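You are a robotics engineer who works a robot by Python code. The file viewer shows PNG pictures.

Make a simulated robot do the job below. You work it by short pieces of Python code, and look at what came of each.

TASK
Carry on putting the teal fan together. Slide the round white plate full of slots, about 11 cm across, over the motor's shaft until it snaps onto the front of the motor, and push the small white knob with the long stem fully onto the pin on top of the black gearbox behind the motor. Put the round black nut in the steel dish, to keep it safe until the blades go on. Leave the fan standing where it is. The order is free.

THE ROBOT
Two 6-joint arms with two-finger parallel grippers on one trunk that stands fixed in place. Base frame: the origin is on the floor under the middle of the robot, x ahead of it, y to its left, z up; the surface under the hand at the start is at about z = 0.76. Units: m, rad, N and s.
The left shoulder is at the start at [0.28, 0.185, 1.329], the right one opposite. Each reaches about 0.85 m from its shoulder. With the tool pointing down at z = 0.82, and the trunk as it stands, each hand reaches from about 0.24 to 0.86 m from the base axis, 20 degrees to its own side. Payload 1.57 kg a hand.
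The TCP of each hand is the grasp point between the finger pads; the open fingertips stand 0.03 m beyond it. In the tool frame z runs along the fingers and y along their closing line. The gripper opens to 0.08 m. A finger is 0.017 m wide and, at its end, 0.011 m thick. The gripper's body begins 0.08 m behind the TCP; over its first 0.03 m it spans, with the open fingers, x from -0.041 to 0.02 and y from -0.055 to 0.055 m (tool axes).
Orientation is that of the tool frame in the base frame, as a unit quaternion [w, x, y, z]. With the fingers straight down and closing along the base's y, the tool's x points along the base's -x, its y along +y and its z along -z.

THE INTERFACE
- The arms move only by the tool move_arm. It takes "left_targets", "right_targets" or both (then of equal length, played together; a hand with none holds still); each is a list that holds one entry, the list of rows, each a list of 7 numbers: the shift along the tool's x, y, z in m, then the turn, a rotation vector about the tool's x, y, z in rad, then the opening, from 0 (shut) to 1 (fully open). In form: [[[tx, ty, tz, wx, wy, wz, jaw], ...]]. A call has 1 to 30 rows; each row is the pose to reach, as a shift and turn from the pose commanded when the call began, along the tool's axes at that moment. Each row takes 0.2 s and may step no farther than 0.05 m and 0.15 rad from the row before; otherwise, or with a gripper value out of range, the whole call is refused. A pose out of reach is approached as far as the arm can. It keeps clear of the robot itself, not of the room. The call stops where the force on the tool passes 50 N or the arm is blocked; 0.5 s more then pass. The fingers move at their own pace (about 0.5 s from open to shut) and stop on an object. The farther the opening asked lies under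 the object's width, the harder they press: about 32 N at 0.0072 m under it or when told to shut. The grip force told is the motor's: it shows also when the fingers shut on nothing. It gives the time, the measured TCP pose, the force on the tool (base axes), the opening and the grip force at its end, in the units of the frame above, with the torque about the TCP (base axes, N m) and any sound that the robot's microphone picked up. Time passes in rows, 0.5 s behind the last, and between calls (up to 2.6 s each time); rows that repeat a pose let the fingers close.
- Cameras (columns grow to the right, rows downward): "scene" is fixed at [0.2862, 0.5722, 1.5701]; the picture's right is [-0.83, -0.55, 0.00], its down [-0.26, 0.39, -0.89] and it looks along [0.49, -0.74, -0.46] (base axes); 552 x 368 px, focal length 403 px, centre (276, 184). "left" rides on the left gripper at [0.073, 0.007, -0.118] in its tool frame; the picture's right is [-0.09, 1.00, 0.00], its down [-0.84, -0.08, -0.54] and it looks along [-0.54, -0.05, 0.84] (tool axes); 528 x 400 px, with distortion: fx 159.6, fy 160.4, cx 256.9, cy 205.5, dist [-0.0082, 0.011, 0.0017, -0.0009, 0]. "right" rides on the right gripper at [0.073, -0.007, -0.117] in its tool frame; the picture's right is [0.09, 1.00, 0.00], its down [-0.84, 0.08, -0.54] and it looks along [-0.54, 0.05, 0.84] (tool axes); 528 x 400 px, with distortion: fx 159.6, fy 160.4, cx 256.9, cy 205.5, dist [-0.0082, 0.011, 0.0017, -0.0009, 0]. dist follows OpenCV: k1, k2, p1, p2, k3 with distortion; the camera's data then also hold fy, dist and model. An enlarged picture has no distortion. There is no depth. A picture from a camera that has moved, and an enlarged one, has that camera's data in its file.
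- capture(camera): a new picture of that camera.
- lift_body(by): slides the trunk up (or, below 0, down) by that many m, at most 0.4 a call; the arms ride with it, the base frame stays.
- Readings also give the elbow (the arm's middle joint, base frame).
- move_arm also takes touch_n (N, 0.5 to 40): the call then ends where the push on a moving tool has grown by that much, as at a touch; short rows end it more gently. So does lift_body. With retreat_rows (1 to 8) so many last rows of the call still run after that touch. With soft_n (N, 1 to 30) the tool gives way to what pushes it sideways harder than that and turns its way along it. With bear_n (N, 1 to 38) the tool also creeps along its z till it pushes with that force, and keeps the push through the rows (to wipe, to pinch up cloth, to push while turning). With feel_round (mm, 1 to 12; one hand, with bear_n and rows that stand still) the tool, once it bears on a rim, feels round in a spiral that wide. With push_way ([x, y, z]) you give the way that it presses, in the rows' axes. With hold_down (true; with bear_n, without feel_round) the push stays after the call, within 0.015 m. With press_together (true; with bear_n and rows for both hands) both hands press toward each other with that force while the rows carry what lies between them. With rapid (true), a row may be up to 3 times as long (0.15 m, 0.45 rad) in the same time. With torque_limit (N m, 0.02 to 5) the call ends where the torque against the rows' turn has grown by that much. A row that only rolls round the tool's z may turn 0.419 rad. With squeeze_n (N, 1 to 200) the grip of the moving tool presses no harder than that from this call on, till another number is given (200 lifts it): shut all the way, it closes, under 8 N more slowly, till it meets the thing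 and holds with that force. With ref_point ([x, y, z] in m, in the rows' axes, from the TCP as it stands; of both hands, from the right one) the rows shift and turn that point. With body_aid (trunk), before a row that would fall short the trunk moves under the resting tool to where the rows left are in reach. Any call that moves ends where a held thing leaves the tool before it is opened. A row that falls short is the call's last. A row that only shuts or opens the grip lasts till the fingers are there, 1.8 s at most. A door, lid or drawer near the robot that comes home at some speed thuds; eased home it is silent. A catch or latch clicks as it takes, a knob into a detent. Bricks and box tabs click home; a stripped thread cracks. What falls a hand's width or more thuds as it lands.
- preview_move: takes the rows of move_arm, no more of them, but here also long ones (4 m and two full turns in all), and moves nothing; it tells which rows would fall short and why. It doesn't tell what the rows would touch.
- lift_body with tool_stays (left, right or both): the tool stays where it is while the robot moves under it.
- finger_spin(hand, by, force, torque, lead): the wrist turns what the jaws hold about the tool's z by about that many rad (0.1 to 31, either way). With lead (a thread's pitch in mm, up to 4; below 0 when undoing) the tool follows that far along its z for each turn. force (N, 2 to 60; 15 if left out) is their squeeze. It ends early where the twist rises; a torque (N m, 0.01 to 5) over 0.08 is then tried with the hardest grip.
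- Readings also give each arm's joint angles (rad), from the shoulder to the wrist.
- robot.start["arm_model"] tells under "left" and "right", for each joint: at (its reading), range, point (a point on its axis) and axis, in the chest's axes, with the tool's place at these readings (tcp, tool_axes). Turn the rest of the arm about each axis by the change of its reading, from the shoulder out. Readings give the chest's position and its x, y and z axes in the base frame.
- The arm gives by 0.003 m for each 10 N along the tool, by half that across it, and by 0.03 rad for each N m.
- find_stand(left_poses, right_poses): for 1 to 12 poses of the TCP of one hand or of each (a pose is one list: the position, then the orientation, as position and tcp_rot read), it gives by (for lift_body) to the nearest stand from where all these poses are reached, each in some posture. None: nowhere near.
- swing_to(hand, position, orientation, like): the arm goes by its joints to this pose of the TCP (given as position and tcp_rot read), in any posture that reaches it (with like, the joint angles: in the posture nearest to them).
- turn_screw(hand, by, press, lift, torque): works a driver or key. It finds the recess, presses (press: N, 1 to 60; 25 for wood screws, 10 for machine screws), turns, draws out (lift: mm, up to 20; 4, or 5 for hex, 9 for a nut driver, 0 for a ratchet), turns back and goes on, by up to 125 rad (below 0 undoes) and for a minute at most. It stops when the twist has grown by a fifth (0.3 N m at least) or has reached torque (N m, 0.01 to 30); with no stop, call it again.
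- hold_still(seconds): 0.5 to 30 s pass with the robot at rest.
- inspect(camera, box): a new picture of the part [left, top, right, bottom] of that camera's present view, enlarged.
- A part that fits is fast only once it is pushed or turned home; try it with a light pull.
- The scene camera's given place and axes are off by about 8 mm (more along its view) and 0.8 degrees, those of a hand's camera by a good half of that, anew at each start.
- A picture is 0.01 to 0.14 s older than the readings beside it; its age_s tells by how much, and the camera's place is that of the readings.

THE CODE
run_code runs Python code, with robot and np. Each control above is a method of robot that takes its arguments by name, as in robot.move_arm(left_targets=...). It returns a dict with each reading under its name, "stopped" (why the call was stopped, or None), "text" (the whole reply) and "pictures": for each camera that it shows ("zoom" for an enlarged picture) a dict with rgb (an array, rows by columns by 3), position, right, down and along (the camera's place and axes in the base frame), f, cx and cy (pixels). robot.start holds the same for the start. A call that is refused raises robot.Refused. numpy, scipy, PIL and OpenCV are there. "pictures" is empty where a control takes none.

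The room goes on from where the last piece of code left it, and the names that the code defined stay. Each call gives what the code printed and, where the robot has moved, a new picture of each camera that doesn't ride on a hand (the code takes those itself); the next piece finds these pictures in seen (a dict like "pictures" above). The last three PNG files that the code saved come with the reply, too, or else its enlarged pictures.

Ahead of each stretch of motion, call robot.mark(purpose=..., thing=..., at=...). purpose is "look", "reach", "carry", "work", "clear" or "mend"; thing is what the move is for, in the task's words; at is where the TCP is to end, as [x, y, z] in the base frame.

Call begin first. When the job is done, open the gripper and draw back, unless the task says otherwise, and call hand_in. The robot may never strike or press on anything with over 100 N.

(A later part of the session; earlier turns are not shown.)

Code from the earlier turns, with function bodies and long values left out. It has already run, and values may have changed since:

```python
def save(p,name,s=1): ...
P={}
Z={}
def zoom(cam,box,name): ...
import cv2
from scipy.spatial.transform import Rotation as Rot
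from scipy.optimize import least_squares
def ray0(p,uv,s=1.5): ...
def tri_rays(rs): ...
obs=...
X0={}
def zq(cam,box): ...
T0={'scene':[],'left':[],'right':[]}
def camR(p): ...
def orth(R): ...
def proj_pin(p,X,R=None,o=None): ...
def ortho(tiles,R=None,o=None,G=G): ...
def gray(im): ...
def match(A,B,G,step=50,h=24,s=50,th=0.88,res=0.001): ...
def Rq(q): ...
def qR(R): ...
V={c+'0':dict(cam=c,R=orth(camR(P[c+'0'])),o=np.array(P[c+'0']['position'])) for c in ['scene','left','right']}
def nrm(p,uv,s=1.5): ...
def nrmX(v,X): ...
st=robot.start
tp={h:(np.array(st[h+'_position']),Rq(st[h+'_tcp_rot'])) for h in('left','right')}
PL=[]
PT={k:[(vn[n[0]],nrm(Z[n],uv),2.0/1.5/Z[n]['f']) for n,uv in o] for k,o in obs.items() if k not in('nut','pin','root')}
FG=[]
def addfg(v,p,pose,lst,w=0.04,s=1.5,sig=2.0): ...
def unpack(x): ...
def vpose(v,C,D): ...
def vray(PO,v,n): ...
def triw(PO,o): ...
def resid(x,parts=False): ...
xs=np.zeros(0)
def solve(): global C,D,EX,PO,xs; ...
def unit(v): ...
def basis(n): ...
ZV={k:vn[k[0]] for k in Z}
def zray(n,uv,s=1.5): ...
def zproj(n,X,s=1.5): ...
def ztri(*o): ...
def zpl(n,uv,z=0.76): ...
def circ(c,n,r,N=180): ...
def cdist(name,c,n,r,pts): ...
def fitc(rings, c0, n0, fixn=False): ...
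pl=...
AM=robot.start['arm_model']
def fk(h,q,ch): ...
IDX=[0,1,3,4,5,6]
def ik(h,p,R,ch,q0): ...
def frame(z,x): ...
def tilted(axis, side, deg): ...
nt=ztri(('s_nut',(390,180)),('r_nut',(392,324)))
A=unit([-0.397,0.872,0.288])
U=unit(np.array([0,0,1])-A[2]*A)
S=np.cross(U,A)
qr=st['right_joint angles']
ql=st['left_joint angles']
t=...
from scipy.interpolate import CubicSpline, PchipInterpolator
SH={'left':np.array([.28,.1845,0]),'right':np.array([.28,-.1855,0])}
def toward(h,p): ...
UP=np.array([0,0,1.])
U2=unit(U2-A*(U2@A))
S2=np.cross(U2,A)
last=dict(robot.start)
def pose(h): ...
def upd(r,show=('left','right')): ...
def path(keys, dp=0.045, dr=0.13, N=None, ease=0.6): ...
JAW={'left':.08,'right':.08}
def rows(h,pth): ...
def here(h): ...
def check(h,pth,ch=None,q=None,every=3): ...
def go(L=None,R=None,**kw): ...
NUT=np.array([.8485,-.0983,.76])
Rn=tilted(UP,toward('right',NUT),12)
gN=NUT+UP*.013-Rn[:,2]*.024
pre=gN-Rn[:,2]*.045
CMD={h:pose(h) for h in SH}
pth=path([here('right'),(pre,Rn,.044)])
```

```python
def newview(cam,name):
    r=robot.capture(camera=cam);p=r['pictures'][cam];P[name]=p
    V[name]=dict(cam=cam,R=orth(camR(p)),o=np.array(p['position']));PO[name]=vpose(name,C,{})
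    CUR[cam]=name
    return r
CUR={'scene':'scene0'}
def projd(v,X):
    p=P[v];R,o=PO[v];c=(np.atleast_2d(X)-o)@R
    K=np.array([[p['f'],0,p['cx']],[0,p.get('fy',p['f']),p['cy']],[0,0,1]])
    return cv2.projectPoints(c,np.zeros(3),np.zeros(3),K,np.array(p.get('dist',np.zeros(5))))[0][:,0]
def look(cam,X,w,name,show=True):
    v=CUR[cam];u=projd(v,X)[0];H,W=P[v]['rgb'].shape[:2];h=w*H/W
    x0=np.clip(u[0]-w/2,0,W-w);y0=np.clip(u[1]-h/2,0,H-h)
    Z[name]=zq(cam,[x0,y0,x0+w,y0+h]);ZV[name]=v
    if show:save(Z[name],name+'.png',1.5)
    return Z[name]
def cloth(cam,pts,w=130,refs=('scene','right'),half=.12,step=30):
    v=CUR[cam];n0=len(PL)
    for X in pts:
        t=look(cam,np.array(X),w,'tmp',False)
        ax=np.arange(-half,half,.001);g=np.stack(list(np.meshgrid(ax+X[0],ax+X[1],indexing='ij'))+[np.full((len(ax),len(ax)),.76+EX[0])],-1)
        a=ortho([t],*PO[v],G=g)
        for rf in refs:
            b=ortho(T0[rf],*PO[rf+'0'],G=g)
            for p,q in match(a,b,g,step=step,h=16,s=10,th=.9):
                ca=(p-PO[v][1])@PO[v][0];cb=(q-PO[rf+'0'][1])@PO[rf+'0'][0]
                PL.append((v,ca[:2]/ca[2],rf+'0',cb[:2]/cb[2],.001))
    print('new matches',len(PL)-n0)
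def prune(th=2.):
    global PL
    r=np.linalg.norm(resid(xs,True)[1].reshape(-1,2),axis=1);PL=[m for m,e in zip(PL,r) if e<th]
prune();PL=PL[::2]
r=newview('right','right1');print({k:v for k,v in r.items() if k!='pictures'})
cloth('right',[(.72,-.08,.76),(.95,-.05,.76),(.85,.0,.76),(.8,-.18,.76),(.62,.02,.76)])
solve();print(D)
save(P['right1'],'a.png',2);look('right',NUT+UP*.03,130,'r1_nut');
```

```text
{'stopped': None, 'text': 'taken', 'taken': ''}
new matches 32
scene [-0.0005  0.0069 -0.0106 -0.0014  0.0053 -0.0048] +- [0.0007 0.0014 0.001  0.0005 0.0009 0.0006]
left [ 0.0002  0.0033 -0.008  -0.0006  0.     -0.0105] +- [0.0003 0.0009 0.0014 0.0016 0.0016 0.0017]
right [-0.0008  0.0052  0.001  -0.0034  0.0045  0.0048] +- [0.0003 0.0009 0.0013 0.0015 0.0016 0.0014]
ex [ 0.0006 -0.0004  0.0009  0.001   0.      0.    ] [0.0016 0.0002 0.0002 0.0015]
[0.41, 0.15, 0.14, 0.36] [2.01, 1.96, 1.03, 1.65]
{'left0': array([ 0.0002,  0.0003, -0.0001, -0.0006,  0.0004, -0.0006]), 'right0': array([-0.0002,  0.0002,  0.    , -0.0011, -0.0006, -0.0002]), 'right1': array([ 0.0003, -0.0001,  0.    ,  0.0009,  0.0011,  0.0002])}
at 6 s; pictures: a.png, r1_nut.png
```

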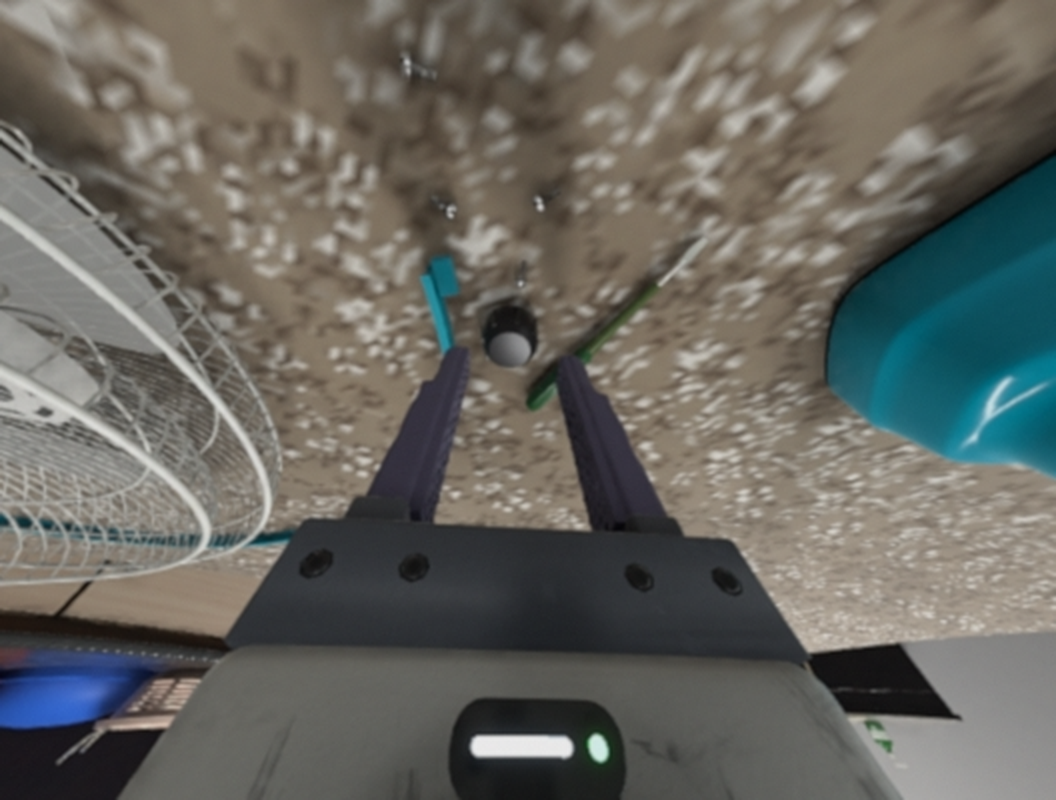

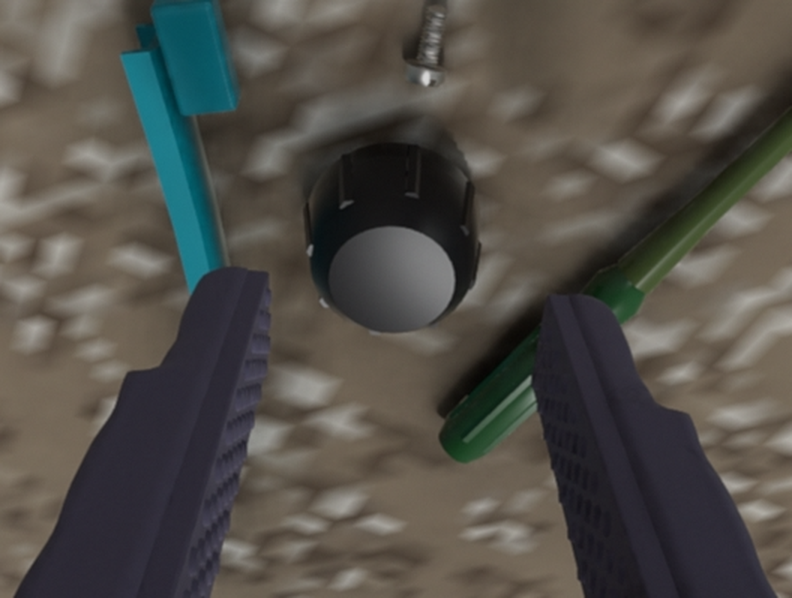

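```python
nt=ztri(('s_nut',(390,180)),('r_nut',(392,324)),('r1_nut',(392,280)));print(nt)
for n,uv,z in[('ring',(215,265),.773),('ring',(195,190),.773),('ringfoot',(228,262),.761),('tab',(238,108),.772),('sd',(530,335),.767),('sd',(590,288),.767),('sd',(470,395),.767),('nutL',(303,215),.766),('nutR',(481,245),.766)]:print(n,(zpl('r1_nut',uv,z)-gN)@Rn)
print((nt[0]-gN)@Rn,(pose('right')[0]-gN)@Rn)
print(ztri(('r1_nut',(153,51)),('r_nut',(198,176))),ztri(('r1_nut',(238,108)),('r_nut',(258,206))))
```

```text
(array([ 0.8488, -0.099 ,  0.7834]), [0.03, 0.1, 0.13])
ring [-0.0068 -0.0361  0.0254]
ring [ 0.0093 -0.039   0.022 ]
ringfoot [-0.0112 -0.0354  0.0386]
tab [ 0.0255 -0.0305  0.0196]
sd [-0.0209  0.0314  0.0346]
sd [-0.0078  0.0418  0.0318]
sd [-0.039   0.0205  0.0384]
nutL [ 0.0033 -0.0191  0.0305]
nutR [-0.0001  0.0175  0.0312]
[-0.0024 -0.0007  0.0138] [ 0.0002  0.0014 -0.0412]
(array([ 0.8206, -0.1476,  0.7731]), [0.06, 0.1]) (array([ 0.8277, -0.1325,  0.7715]), [0.13, 0.19])
at 6 s; pictures: none, as the robot has not moved
```

```python
def go(L=None,R=None,**kw):
    a={};hs=[]
    for h,p in(('left',L),('right',R)):
        if p is not None:a[h+'_targets']=rows(h,p);hs.append(h)
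    r=upd(robot.move_arm(**a,**kw),hs)
    for h,p in(('left',L),('right',R)):
        if p is None:continue
        JAW[h]=p[-1][2];m=pose(h)
        print(h,'err mm',((m[0]-p[-1][0])*1000).round(1),'rad',Rot.from_matrix(m[1]@p[-1][1].T).as_rotvec().round(3))
    for h in SH:CMD[h]=pose(h)
    return r
gN2=gN+Rn@np.array([-.001,0,0])
robot.mark(purpose='reach',thing='round black nut',at=gN2.tolist())
pth=path([here('right'),(gN2,Rn,.044)],N=4)+[(gN2,Rn,.044),(gN2,Rn,0)]
r=go(R=pth,squeeze_n=15)
newview('right','tmpv');look('right',NUT+UP*.02,130,'a');del V['tmpv']
```

```text
stopped: None t 8.3 chest 1.1789
right [0.843, -0.0995, 0.7962] F [-0.9, 0.0, 1.6] T [0.01, -0.02, 0.0] w 0.035 g 15.5 q [-0.152, 1.288, 0.0, 1.246, -0.005, 0.393, 0.005]
left_mean force [0.19, 0.13, -0.06]
right_mean force [-0.14, 0.11, -0.1]
right joints allow a turn about the tool's z of [2.967, -2.967]
right err mm [-1.5 -0.6 -0.5] rad [-0.001 -0.006 -0.003]
at 8 s; pictures: scene, a.png
```

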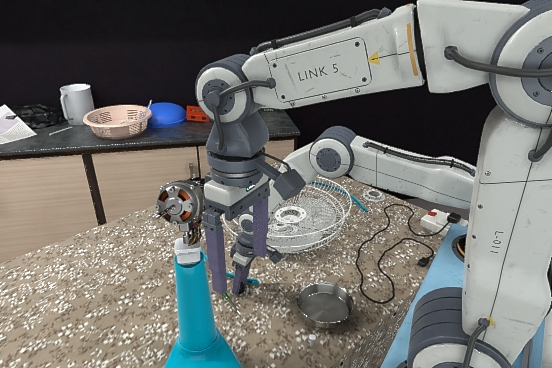

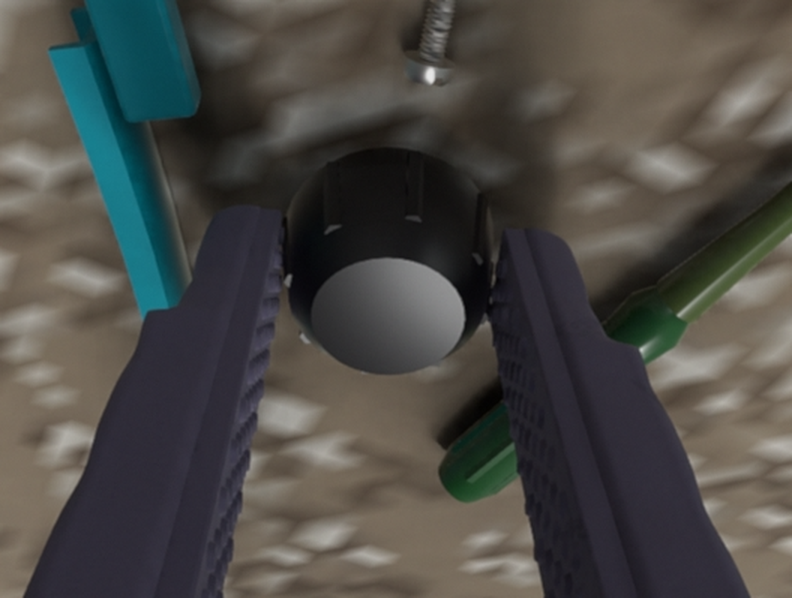

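```python
DISH=np.array([.605,-.155,.772])
p,R=pose('right');off=R.T@(np.array([.8488,-.099,.7605])-p)
Rd=tilted(UP,toward('right',DISH),12);gD=DISH-Rd@off
robot.mark(purpose='carry',thing='round black nut',at=gD.tolist())
pth=path([here('right'),(p+[-.012,0,.055],R,0),((p+gD)/2+UP*.085,tilted(UP,toward('right',(p+gD)/2),12),0),(gD+[.012,0,.06],Rd,0),(gD+UP*.007,Rd,0)],dp=.04)
check('right',pth)
r=go(R=pth)
if not r['stopped']:
    r=go(R=path([here('right'),(gD-UP*.014,Rd,0)],N=6,ease=0),touch_n=2.5)
newview('right','tmpv');look('right',DISH+UP*.02,200,'a');del V['tmpv']
```

```text
0 [ 0.842 -0.1    0.815] [-0.15  1.24  1.28 -0.01  0.4   0.01] e 0.0 dq 0.05 elb [ 0.6  -0.14  1.25] wr [ 0.79 -0.11  1.03]
3 [ 0.802 -0.105  0.871] [-0.15  1.02  1.58 -0.01  0.33  0.02] e 0.0 dq 0.15 elb [ 0.58 -0.14  1.32] wr [ 0.75 -0.11  1.09]
6 [ 0.684 -0.137  0.885] [-0.12  0.8   2.12  0.05  0.01 -0.05] e 0.0 dq 0.16 elb [ 0.54 -0.15  1.38] wr [ 0.64 -0.14  1.11]
9 [ 0.606 -0.155  0.858] [-0.09  0.84  2.38 -0.   -0.29  0.  ] e 0.0 dq 0.07 elb [ 0.55 -0.16  1.37] wr [ 0.56 -0.16  1.08]
11 [ 0.599 -0.155  0.815] [-0.1   1.    2.34  0.   -0.4   0.  ] e 0.0 dq 0.07 elb [ 0.57 -0.16  1.33] wr [ 0.55 -0.16  1.03]
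stopped: None t 11.3 chest 1.1789
right [0.5992, -0.1568, 0.8149] F [-1.1, -0.6, -0.1] T [0.0, 0.01, -0.01] w 0.0349 g 15.5 q [-0.087, 0.997, 0.0, 2.342, -0.002, -0.408, -0.012]
right joints allow a turn about the tool's z of [2.967, -2.967]
right err mm [-0.2 -1.6  0.2] rad [-0.    -0.001  0.007]
stopped: stopped in row 3 (right hand): the force on the tool changed by as much as was asked; the commanded pose now lies on the row's line, as far along as the tool got t 12.4 chest 1.1787
right [0.5985, -0.1557, 0.811] F [-1.2, -0.8, 0.3] T [0.0, 0.0, -0.05] w 0.0349 g 15.4 q [-0.091, 1.007, 0.0, 2.339, 0.002, -0.415, -0.012]
right joints allow a turn about the tool's z of [2.967, -2.967]
stopped in row 3 (right hand) the force on the tool changed by as much as was asked; the commanded pose now lies on the row's line, as far along as the tool got
right err mm [-0.9 -0.5 17.3] rad [-0.002 -0.001  0.007]
at 12 s; pictures: scene, a.png
```

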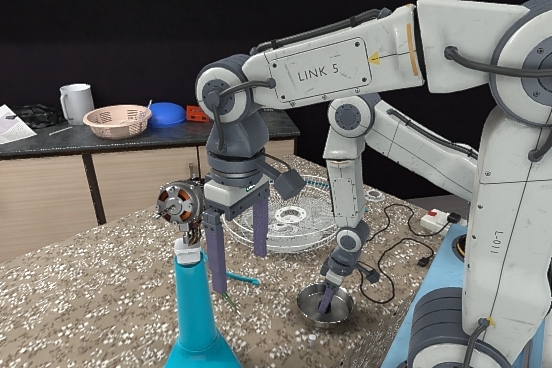

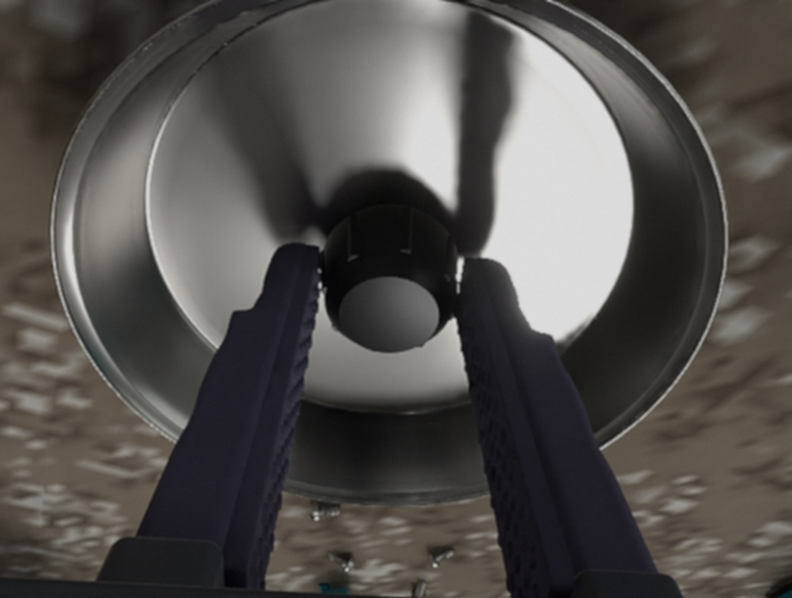

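```python
newview('right','right2')
look('scene',DISH+UP*.02,70,'s2_dish');look('right',DISH+UP*.015,88,'r2_nut');look('right',[.58,-.042,.778],88,'r2_knob');
```

```text
at 12 s; pictures: s2_dish.png, r2_nut.png, r2_knob.png
```

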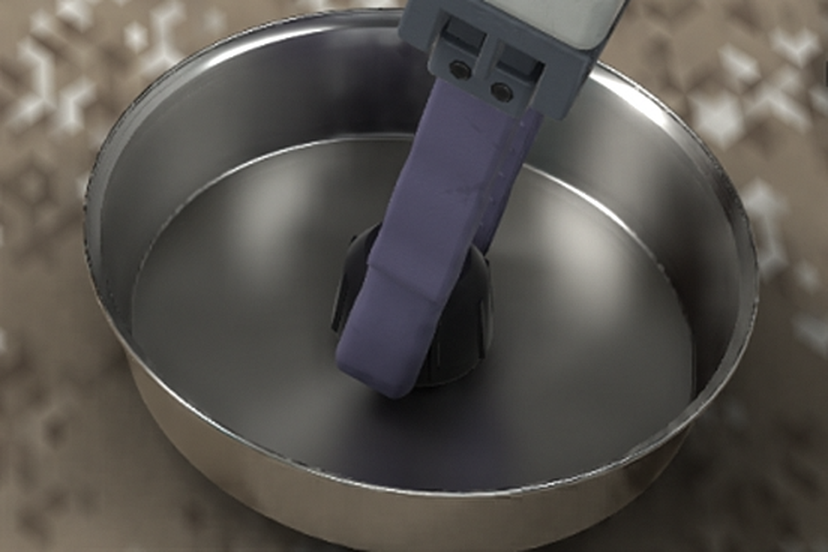

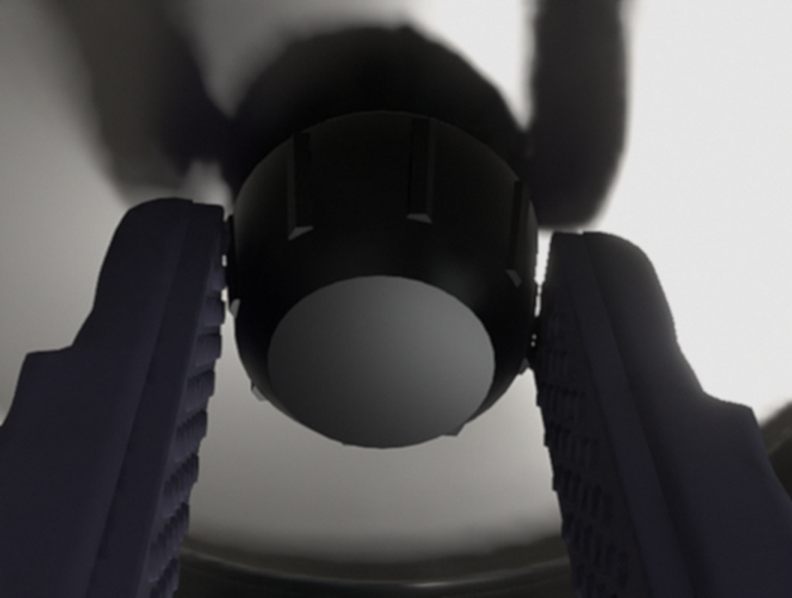

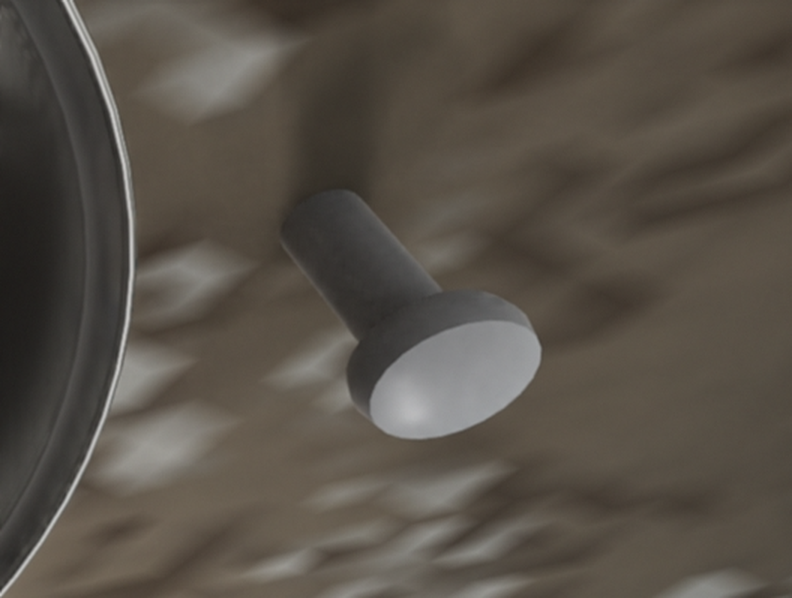

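```python
cloth('right',[(.58,0,.76),(.55,-.3,.76),(.68,-.03,.76),(.68,-.28,.76),(.78,-.15,.76)])
PT['knob'].append(('right2',nrm(Z['r2_knob'],(457,381)),3/1.5/Z['r2_knob']['f']))
solve();print(D['right2'])
kb=fitc([(0.008,0,{'s_knob':[(350,220),(475,222),(412,171),(412,269)],'r2_knob':[(370,405),(541,352),(500,321),(415,438),(440,333),(480,420)]}),
(0.0087,-.006,{'s_knob':[(410,294),(370,282),(455,284)],'r2_knob':[(346,378),(460,290),(400,307),(360,342)]}),
(0.0047,-.03,{'s_knob':[(368,388),(439,390),(403,414)],'r2_knob':[(281,237),(300,205),(338,189)]})],[.58,-.042,.791],UP,fixn=True);print(kb)
```

```text
new matches 60
scene [-0.0006  0.0066 -0.0103 -0.0013  0.0054 -0.0047] +- [0.0007 0.0014 0.0009 0.0004 0.0009 0.0005]
left [ 0.0002  0.0034 -0.0081 -0.0006  0.     -0.0105] +- [0.0003 0.0009 0.0013 0.0016 0.0015 0.0017]
right [-0.0007  0.0053  0.0009 -0.0031  0.0041  0.0046] +- [0.0003 0.0009 0.0012 0.0013 0.0014 0.0012]
ex [ 0.0012 -0.0004  0.0009  0.0007  0.      0.    ] [0.0015 0.0002 0.0002 0.0015]
[0.37, 0.14, 0.16, 0.35] [2.03, 1.95, 1.01, 1.66]
[ 0.0001 -0.0003  0.0002  0.0009 -0.     -0.0002]
(array([ 0.5805, -0.0428,  0.7921]), array([ 0., -0.,  1.]), array([0.008 , 0.008 , 0.0048]), array([-0.    , -0.0053, -0.0306]), 1.16536347873544)
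at 12 s; pictures: 104_zoom.png, 105_zoom.png, 106_zoom.png
```

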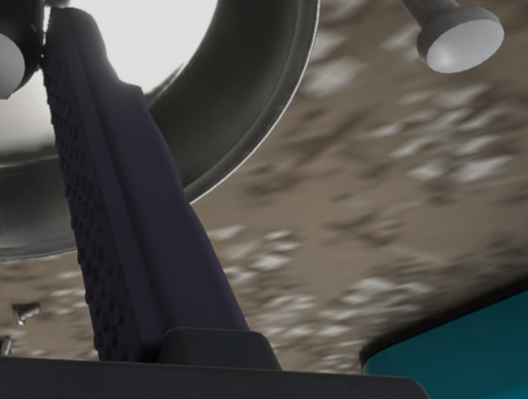

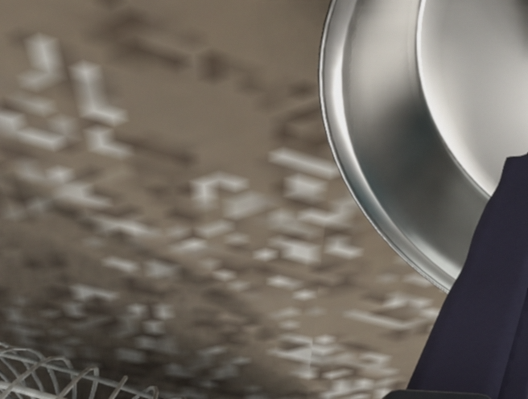

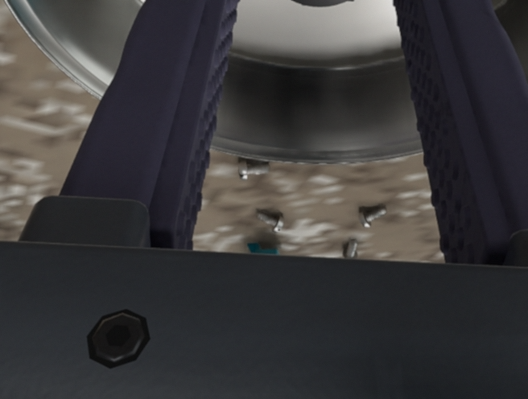

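```python
KN=np.array([.5805,-.0428,.7892])
Rk=tilted(UP,[-1,.15,0],25);gK=KN-Rk[:,2]*.021
p,R=pose('right')
pth=[(p,R,.046),(p,R,.046)]+path([(p,R,.046),(p+[0,.002,.045],R,.046),(np.array([.587,-.10,.872]),tilted(UP,[-1,.05,0],19),.04),(gK+[0,0,.03],Rk,.034)],dp=.03)
check('right',pth,every=2)
tx=robot.preview_move(right_targets=rows('right',pth))['text'];print(tx)
if tx.startswith('every'):
    robot.mark(purpose='clear',thing='round black nut',at=(p+[0,.002,.045]).tolist())
    r=go(R=pth[:1])
    robot.mark(purpose='reach',thing='small white knob',at=gK.tolist())
    r=go(R=pth[2:])
    newview('right','right3');look('right',KN,88,'r3_knob');look('scene',(KN+DISH)/2,110,'s3_knob');
```

```text
0 [ 0.598 -0.156  0.811] [-0.09  1.01  2.34  0.   -0.42 -0.01] e 0.0 dq 0.0 elb [ 0.58 -0.16  1.32] wr [ 0.55 -0.16  1.03]
2 [ 0.598 -0.156  0.828] [-0.1   0.95  2.37  0.   -0.39 -0.01] e 0.0 dq 0.06 elb [ 0.57 -0.16  1.34] wr [ 0.55 -0.16  1.05]
4 [ 0.597 -0.148  0.862] [-0.13  0.83  2.42  0.04 -0.33  0.01] e 0.0 dq 0.05 elb [ 0.54 -0.15  1.37] wr [ 0.55 -0.15  1.08]
6 [ 0.585 -0.09   0.871] [-0.42  0.83  2.5   0.33 -0.52  0.17] e 0.0 dq 0.15 elb [ 0.52 -0.08  1.38] wr [ 0.51 -0.08  1.08]
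8 [ 0.575 -0.052  0.849] [-0.62  0.93  2.45  0.51 -0.62  0.29] e 0.0 dq 0.09 elb [ 0.51 -0.02  1.35] wr [ 0.48 -0.04  1.05]
9 [ 0.572 -0.041  0.838] [-0.68  0.98  2.42  0.55 -0.64  0.32] e 0.0 dq 0.05 elb [ 0.51 -0.    1.33] wr [ 0.48 -0.03  1.04]
every row is in reach
stopped: None t 13.0 chest 1.1788
right [0.5987, -0.1557, 0.8108] F [0.6, -0.2, 0.3] T [0.03, 0.01, -0.01] w 0.0458 g 0.0 q [-0.091, 1.009, 0.0, 2.337, 0.007, -0.415, -0.007]
left_mean force [0.1, -0.15, 0.05]
right_mean force [-0.37, -0.32, 0.11]
right joints allow a turn about the tool's z of [2.967, -2.967]
right err mm [ 0.2  0.  -0.2] rad [-0.001 -0.002 -0.008]
stopped: None t 15.4 chest 1.1789
right [0.5728, -0.0422, 0.8389] F [0.4, -0.5, -0.2] T [-0.02, -0.04, -0.01] w 0.0333 g 0.0 q [-0.661, 0.972, 0.0, 2.423, 0.536, -0.632, 0.312]
right joints allow a turn about the tool's z of [2.618, -3.316]
right err mm [ 1.1 -0.7  0.7] rad [0.004 0.004 0.004]
at 15 s; pictures: scene, r3_knob.png, s3_knob.png
```

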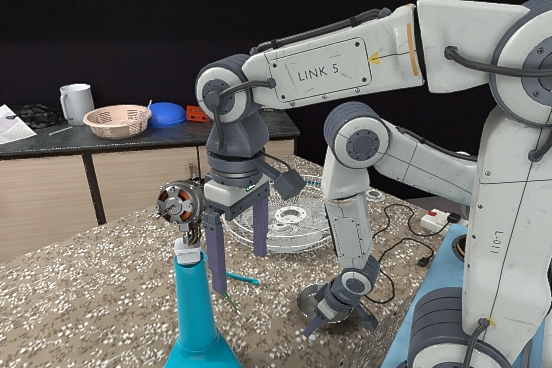

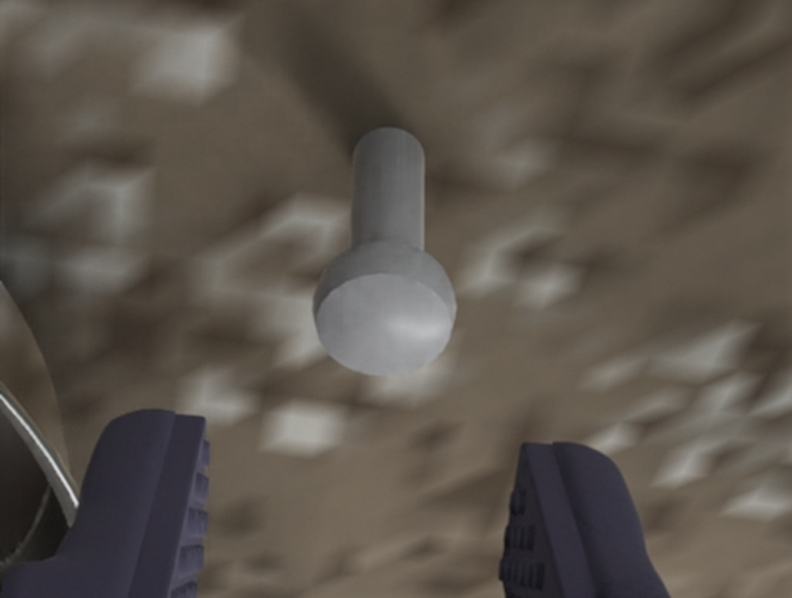

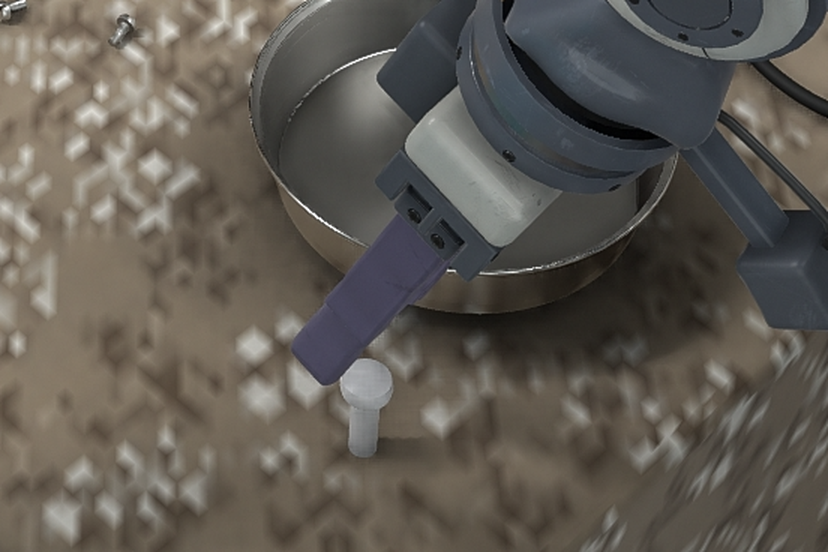

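```python
p,R=pose('right')
a=zpl('r3_knob',(384.5,324),.7921);print(a,(a-p)@R, (np.array([.5805,-.0428,.7921])-p)@R)
print(ztri(('r3_knob',(384.5,324)),('s_knob',(412,220))))
for y in(-1,1):print(zproj('r3_knob',p+R@np.array([.0085+EX[1],y*(last['right_width']/2+EX[2]),.03+EX[3]])))
```

```text
[ 0.5815 -0.044   0.7921] [ 0.0115 -0.0006  0.0462] [0.0126 0.0004 0.0457]
(array([ 0.5814, -0.0437,  0.7916]), [0.51, 0.68])
[229.8736 387.41  ]
[547.8576 414.1591]
at 15 s; pictures: none, as the robot has not moved
```

```python
print((V['right3']['o']-p)@R,Rot.from_matrix(R.T@V['right3']['R']).as_rotvec())
print((V['right0']['o']-tp['right'][0])@tp['right'][1],Rot.from_matrix(tp['right'][1].T@V['right0']['R']).as_rotvec())
for n,a,b in[('r_f',(191,103),(573,134)),('r1_nut',(268,272),(551,294)),('r2_nut',(222,205),(553,233)),('r3_knob',(205,416),(523,443))]:
    print(n,(nrm(Z[n],a)+nrm(Z[n],b))/2,nrm(Z[n],b)-nrm(Z[n],a),Z[n]['position'],V[ZV[n]]['o'])
print(resid(xs,True)[3].round(1))
print(C,EX,D)
```

```text
[ 0.0712 -0.0089 -0.1168] [-0.4612 -0.426   1.4351]
[ 0.0739 -0.0071 -0.1158] [-0.4616 -0.4204  1.4353]
r_f [ 0.0024 -0.1848] [0.5151 0.0418] [ 0.4849 -0.251   1.5781] [ 0.4849 -0.251   1.5781]
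r1_nut [ 0.0053 -0.186 ] [0.292  0.0227] [ 0.7413 -0.1206  0.9366] [ 0.7413 -0.1206  0.9366]
r2_nut [ 0.0035 -0.1855] [0.231  0.0195] [ 0.5037 -0.1732  0.9117] [ 0.5037 -0.1732  0.9117]
r3_knob [ 0.0044 -0.1858] [0.2222 0.0189] [ 0.4591 -0.0348  0.9151] [ 0.4591 -0.0348  0.9151]
Traceback (most recent call last):
  File "code24", line 6, in <module>
    print(resid(xs,True)[3].round(1))
          ~~~~~^^^^^^^^^
  File "code11", line 37, in resid
    r0+=[D[v]/np.array([.0004]*3+[.0015]*3) for v in D]
         ~~~~^~~~~~~~~~~~~~~~~~~~~~~~~~~~~~
ValueError: operands could not be broadcast together with shapes (0,) (6,)
at 15 s; pictures: none, as the robot has not moved
```

```python
def resid(x,parts=False):
    C,ex,D=unpack(x);PO={v:vpose(v,C,D) for v in V}
    r0=[C['scene']/np.array([.006,.006,.012,.012,.012,.012]),C['left']/np.array([.004]*3+[.007]*3),C['right']/np.array([.004]*3+[.007]*3),ex/np.array([.003,.001,.0005,.001,.001,.001])]
    r0+=[D[v]/np.array([.0008]*3+[.003]*3) for v in D if len(D[v])==6]
    r1=[]
    for va,na,vb,nb,s in PL:
        ps=[]
        for v,n in((va,na),(vb,nb)):
            o,d=vray(PO,v,n);ps.append(o+d*(0.76+ex[0]-o[2])/d[2])
        r1.append((ps[0]-ps[1])[:2]/s)
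    r2=[]
    for k,o in PT.items():
        X=triw(PO,o)
        for v,n,s in o:
            c=(X-PO[v][1])@PO[v][0];r2.append((c[:2]/c[2]-n)/s)
    r3=[]
    for v,n,s,pose_,sx,y in FG:
        X=pose_[0]+pose_[1]@np.array([sx*(.0085+ex[1]),y+np.sign(y)*ex[2],.03+ex[3]])
        R,o=PO[v]
        c=(X-o)@R;r3.append((c[:2]/c[2]-n)/np.hypot(s,.0012/c[2]))
    if parts:return [np.concatenate(r) for r in(r0,r1,r2,r3)]
    return np.concatenate(r0+r1+r2+r3)
cloth('right',[(.60,0,.76),(.68,-.03,.76),(.78,-.12,.76),(.55,-.3,.76)],w=170)
PT['knob'].append(('right3',nrm(Z['r3_knob'],(384.5,324)),3/1.5/Z['r3_knob']['f']))
solve();print(D)
# camera -> tool, from the mount's nominal turn and the fingertips as seen
MR={'right':Rot.from_rotvec([-0.4614,-0.4232,1.4352]).as_matrix(),'left':tp['left'][1].T@V['left0']['R']}
fl=[nrm(Z['l_f'],(160,143)),nrm(Z['l_f'],(542,113))]
FM={'right':np.array([.004,-.1855,1])*.1579,'left':np.r_[(fl[0]+fl[1])/2,1]*.0816/np.linalg.norm(fl[1]-fl[0])};print(FM)
def vtool(v):
    h=V[v]['cam'] if v in V else 'right';Rc,oc=PO[v]
    Rt=Rc@(MR[h]@Rot.from_rotvec(C[h][3:]).as_matrix()).T
    return oc+Rc@FM[h]-Rt@np.array([.0081,0,.030]),Rt
pv,Rv=vtool('right3');print(pv-p,Rot.from_matrix(Rv@R.T).as_rotvec())
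k=triw(PO,PT['knob']);print(k,(k-UP*.003-pv)@Rv)
for y in(-1,1):
  for x in(1,-1):print(zproj('r3_knob',pv+Rv@np.array([.0081*x,y*(last['right_width']/2+.00085),.03])),zproj('s3_knob',pv+Rv@np.array([.0081*x,y*(last['right_width']/2+.008),.03])))
save(Z['r3_knob'],'a.png',.5)
```

```text
new matches 67
scene [-0.0006  0.0062 -0.0103 -0.0017  0.0057 -0.0045] +- [0.0011 0.001  0.0012 0.0005 0.0014 0.0007]
left [ 0.0002  0.0038 -0.0083 -0.0009  0.0004 -0.0093] +- [0.0009 0.001  0.0014 0.0028 0.0029 0.0033]
right [-0.0001  0.0051  0.0004 -0.0028  0.0043  0.0048] +- [0.0007 0.0009 0.001  0.0017 0.002  0.0018]
ex [ 0.0016 -0.0003  0.0006  0.0002 -0.     -0.    ] [0.0012 0.0004 0.0004 0.0009]
[0.23, 0.14, 0.16, 0.26] [2.08, 2.04, 0.98, 1.06]
{'left0': array([ 0.    ,  0.0001, -0.0002, -0.0002,  0.0001, -0.0013]), 'right0': array([-0.0006,  0.0002,  0.0005, -0.0017, -0.0004,  0.0004]), 'right1': array([ 0.0001,  0.0003, -0.0001,  0.0003,  0.0008,  0.0004]), 'right2': array([-0.0001, -0.0001,  0.0003,  0.0001, -0.0005, -0.    ]), 'right3': array([ 0.0006, -0.0003, -0.0008,  0.0007,  0.0008,  0.0001])}
{'right': array([ 0.0006, -0.0293,  0.1579]), 'left': array([-0.0008, -0.0266,  0.1678])}
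[ 0.0008 -0.0015  0.0019] [-0.001  -0.0009 -0.0007]
[ 0.5802 -0.0425  0.7927] [0.0157 0.002  0.0491]
[204.5423 416.8267] [422.096  292.3122]
[200.0954 548.5498] [386.6087 253.604 ]
[520.4655 443.0083] [328.4054 383.1779]
[499.5461 571.9144] [292.2355 342.6161]
at 15 s; pictures: a.png
```

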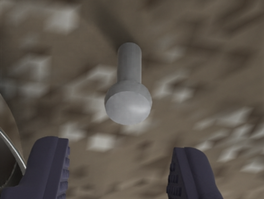

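```python
def rel(h,d,w=None,N=3,rot=None,tool=True,ease=.5):
    p,R=CMD[h];d=np.array(d,float);q=p+(R@d if tool else d)
    R2=R if rot is None else (R@Rot.from_rotvec(rot).as_matrix() if tool else Rot.from_rotvec(rot).as_matrix()@R)
    return path([here(h),(q,R2,JAW[h] if w is None else w)],N=N,ease=ease)
r=go(R=rel('right',[.0157,.002,.0281],w=.026,N=4))
newview('right','right4');look('right',KN-UP*.008,88,'r4_knob');look('scene',KN+UP*.01,92,'s4_knob');
pv,Rv=vtool('right4');print(zproj('r4_knob',pv+Rv@[0,0,.021]+UP*.003))
```

```text
stopped: None t 16.7 chest 1.1789
right [0.5698, -0.0395, 0.8081] F [-0.1, -1.0, 0.0] T [0.02, 0.03, 0.02] w 0.0272 g 0.0 q [-0.677, 1.087, 0.0, 2.361, 0.511, -0.677, 0.363]
right joints allow a turn about the tool's z of [2.618, -3.316]
right err mm [-0.8  0.3  1.3] rad [-0.004  0.002 -0.001]
[406.1165 381.1743]
at 17 s; pictures: scene, r4_knob.png, s4_knob.png
```

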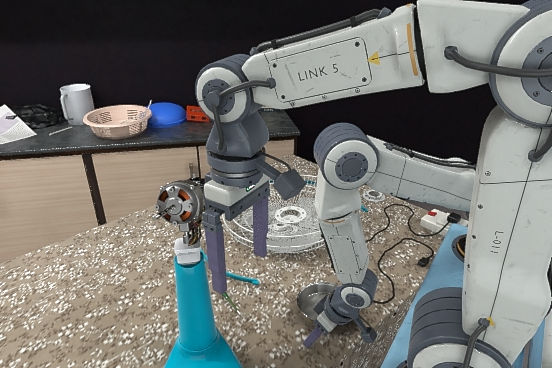

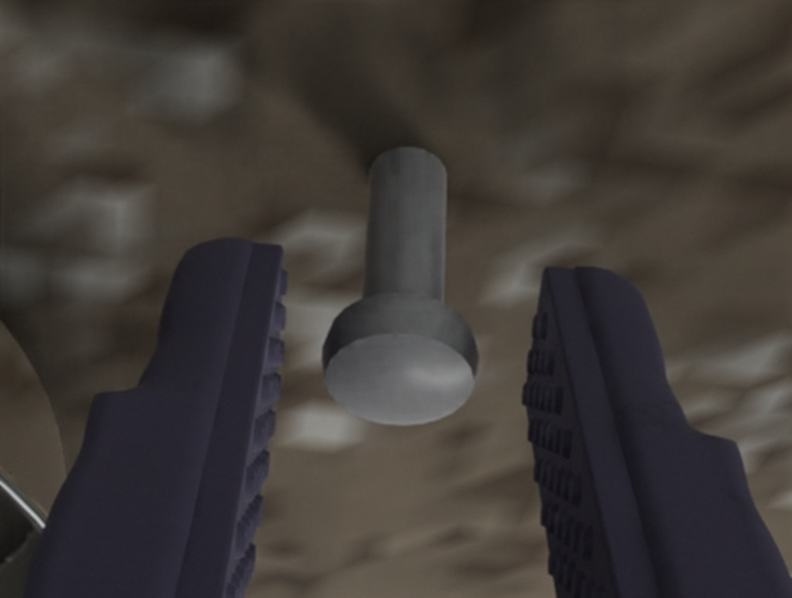

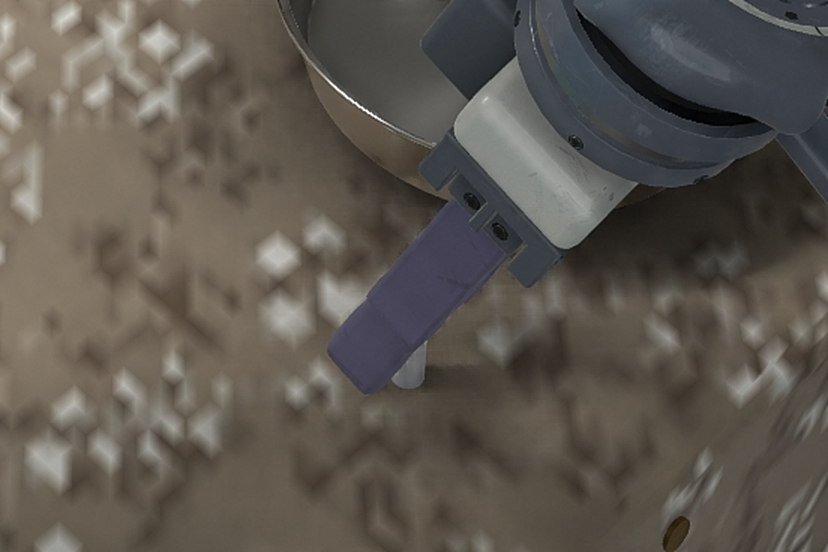

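```python
r=go(R=rel('right',[0,-.0005,0],N=1)+rel('right',[0,-.0005,0],w=0,N=1),squeeze_n=30)
del V['right4']
newview('right','right5');look('right',KN-UP*.008,88,'r5_knob');look('scene',KN,40,'s5_knob');
```

```text
stopped: None t 17.4 chest 1.1789
right [0.5706, -0.041, 0.8067] F [0.0, 0.8, 0.6] T [0.01, -0.02, -0.01] w 0.0158 g 32.2 q [-0.674, 1.087, 0.0, 2.365, 0.504, -0.681, 0.365]
right joints allow a turn about the tool's z of [2.618, -3.316]
right err mm [ 0.9 -1.  -1.4] rad [ 0.002 -0.     0.   ]
at 17 s; pictures: scene, r5_knob.png, s5_knob.png
```

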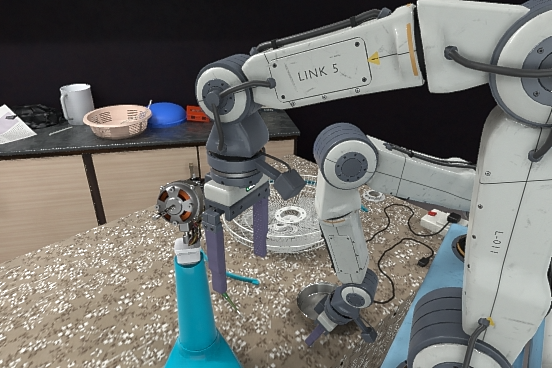

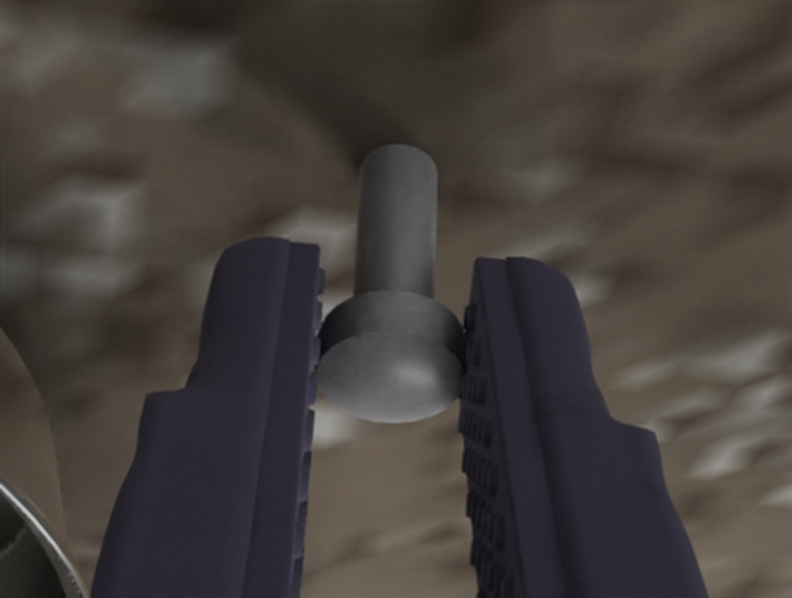

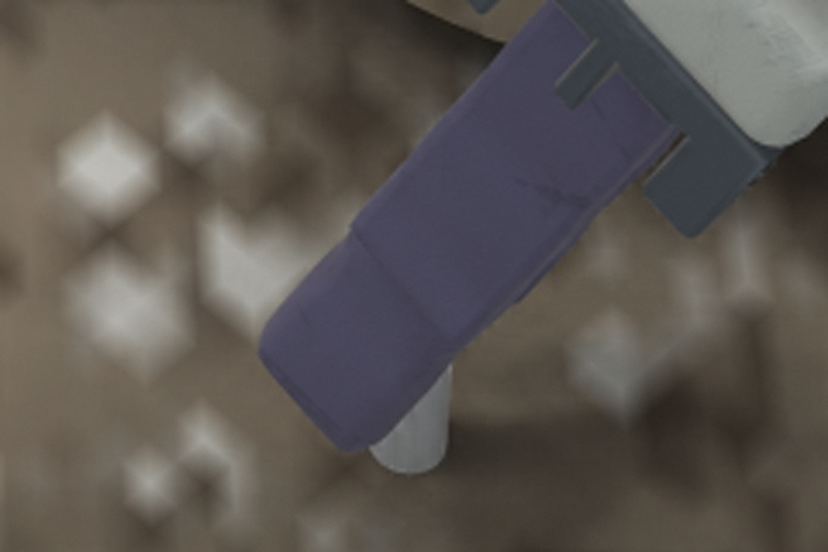

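```python
del V['right5']
for k in('pin','root'):X0[k]=ztri(*obs[k])[0]
for k in PT:X0[k]=triw(PO,PT[k])
print(X0['pin'],X0['tip'],X0['root'])
KB=np.array([.0117,0,.046])
Rp=tilted(U2,toward('right',X0['pin']),25);gP=X0['pin']-Rp@KB
p,R=pose('right')
def inpl(h,p,deg,x): return frame(tilted(UP,toward(h,p),deg)[:,2],x)
k1=np.array([.59,-.042,.90]);k2=np.array([.67,-.022,1.15]);k3=np.array([.765,.012,1.285])
pth=path([here('right'),(k1,inpl('right',k1,15,[-1,.03,0]),0),(k2,inpl('right',k2,17,[-1,-.25,0]),0),(k3,Rp,0),(gP+U2*.02,Rp,0)])
check('right',pth,every=2)
tx=robot.preview_move(right_targets=rows('right',pth))['text'];print(tx,len(pth))
if tx.startswith('every'):
    robot.mark(purpose='carry',thing='small white knob',at=gP.tolist())
    r=go(R=pth)
    newview('right','right6');look('right',X0['pin']+U2*.015,100,'r6_pin');look('scene',X0['pin']+U2*.015,60,'s6_pin');save(P['right6'],'a.png',2)
```

```text
[0.8305 0.0506 1.1988] [0.7429 0.2317 1.2179] [0.7747 0.1618 1.1941]
0 [ 0.573 -0.041  0.822] [-0.62  1.02  2.39  0.42 -0.62  0.36] e 0.0 dq 0.08 elb [ 0.52 -0.01  1.32] wr [ 0.49 -0.04  1.03]
2 [ 0.583 -0.042  0.868] [-0.48  0.82  2.42  0.15 -0.37  0.41] e 0.0 dq 0.15 elb [ 0.51 -0.06  1.38] wr [ 0.52 -0.06  1.08]
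4 [ 0.597 -0.042  0.93 ] [-0.42  0.6   2.41 -0.05 -0.13  0.48] e 0.0 dq 0.12 elb [ 0.48 -0.1   1.43] wr [ 0.54 -0.07  1.15]
5 [ 0.607 -0.04   0.965] [-0.42  0.49  2.38  0.84  0.01 -0.45] e 0.0 dq 0.93 elb [ 0.45 -0.11  1.45] wr [ 0.55 -0.07  1.18]
6 [ 0.617 -0.038  1.003] [-0.41  0.38  2.34  0.02  0.15  0.32] e 0.0 dq 0.82 elb [ 0.42 -0.12  1.47] wr [ 0.56 -0.06  1.22]
8 [ 0.642 -0.031  1.081] [-0.41  0.23  2.19 -0.02  0.44  0.25] e 0.0 dq 0.14 elb [ 0.38 -0.14  1.49] wr [ 0.58 -0.05  1.3 ]
10 [ 0.672 -0.021  1.155] [-0.4   0.18  1.96  0.    0.71  0.15] e 0.0 dq 0.13 elb [ 0.37 -0.15  1.5 ] wr [ 0.61 -0.05  1.37]
12 [ 0.711 -0.008  1.235] [-0.31  0.22  1.62  0.2   1.   -0.08] e 0.0 dq 0.18 elb [ 0.38 -0.15  1.49] wr [ 0.66 -0.06  1.45]
14 [0.755 0.009 1.283] [-0.25  0.37  1.27  0.34  1.22 -0.17] e 0.0 dq 0.17 elb [ 0.43 -0.15  1.47] wr [ 0.71 -0.07  1.49]
16 [0.8   0.022 1.28 ] [-0.25  0.55  1.    0.33  1.31 -0.14] e 0.0 dq 0.14 elb [ 0.48 -0.14  1.44] wr [ 0.76 -0.06  1.48]
18 [0.837 0.032 1.263] [-0.25  0.73  0.74  0.33  1.39 -0.12] e 0.0 dq 0.12 elb [ 0.52 -0.12  1.4 ] wr [ 0.79 -0.05  1.47]
every row is in reach 19
stopped: None t 22.3 chest 1.1789
right [0.8319, 0.0307, 1.2639] F [-0.3, 0.2, -0.4] T [0.03, 0.04, 0.01] w 0.0158 g 31.7 q [-0.253, 0.709, 0.0, 0.763, 0.325, 1.382, -0.119]
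right joints allow a turn about the tool's z of [3.142, -2.793]
right err mm [-4.7 -1.6  0.7] rad [-0.002 -0.001 -0.001]
at 22 s; pictures: scene, r6_pin.png, s6_pin.png, a.png
```

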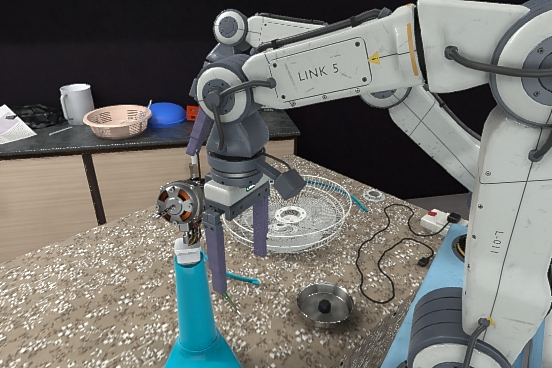

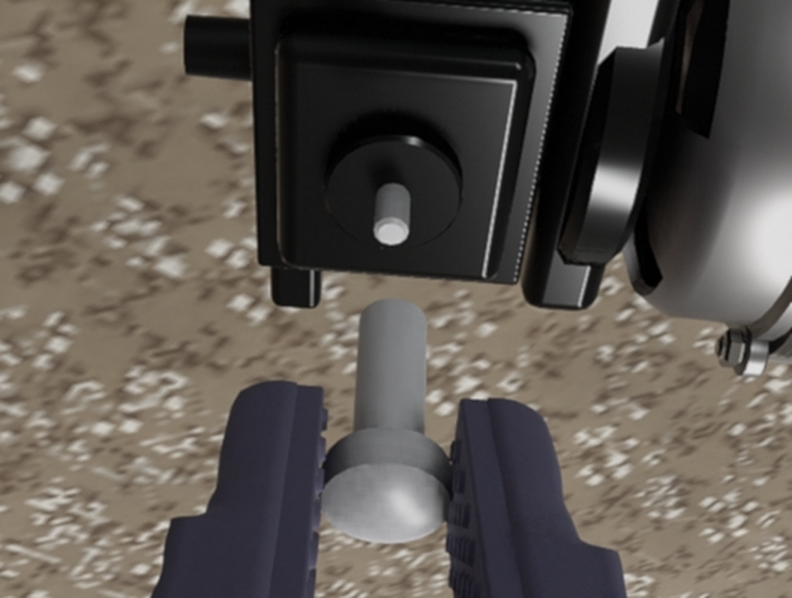

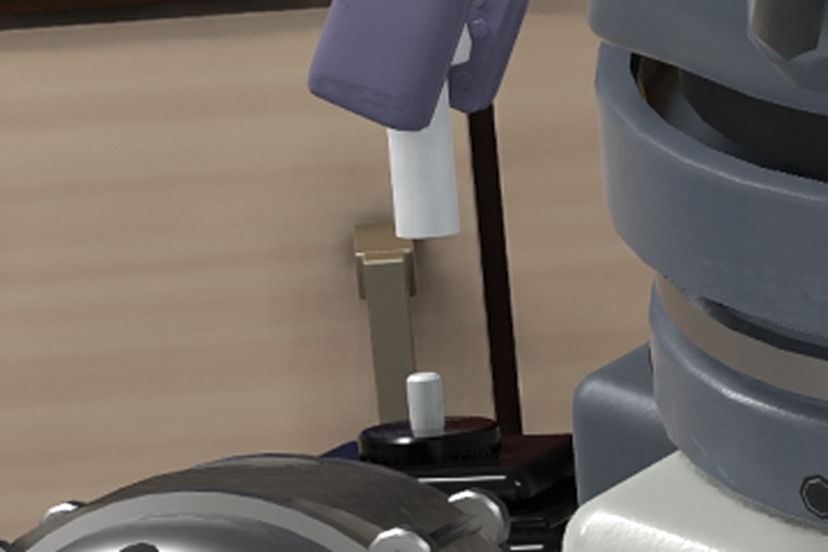

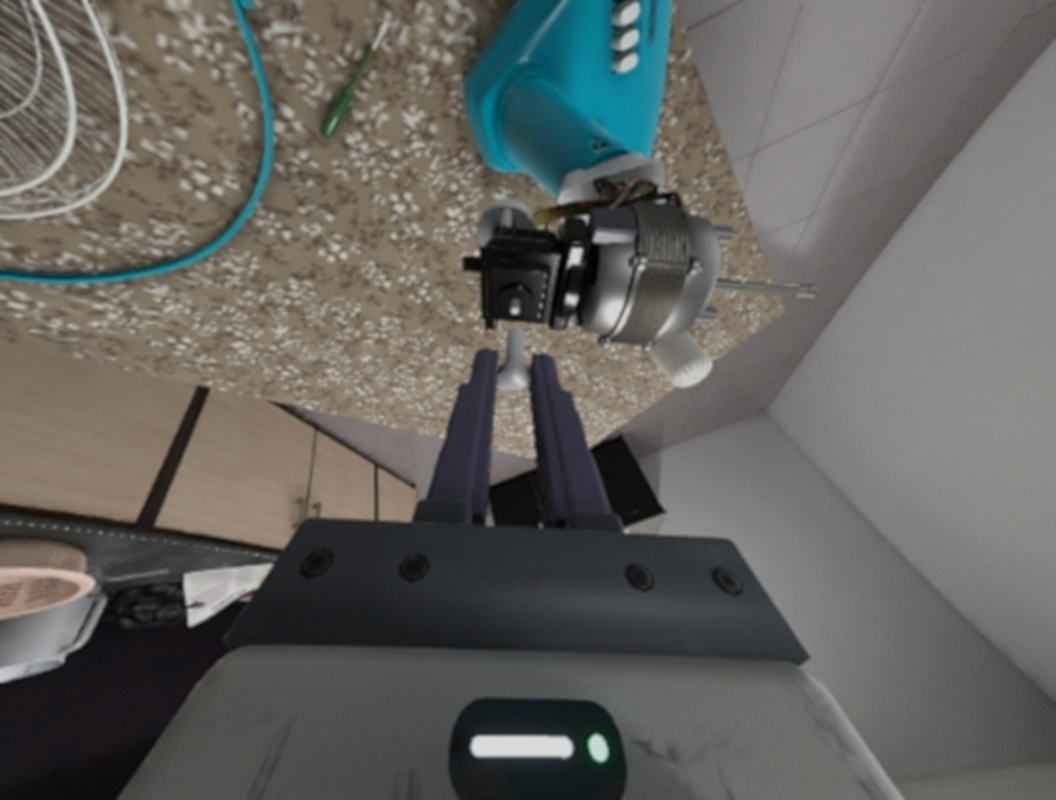

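```python
cloth('right',[(.80,-.15,.76),(1.0,0,.76),(1.1,.1,.76),(.85,.5,.76),(1.2,-.15,.76)],w=100)
look('right',X0['root']+A*.025,110,'r6_mot');look('right',X0['pin']+U2*.015,70,'r6_pin');look('scene',X0['pin']+U2*.015,36,'s6_pin');
```

```text
new matches 185
at 22 s; pictures: r6_mot.png, r6_pin.png, s6_pin.png
```

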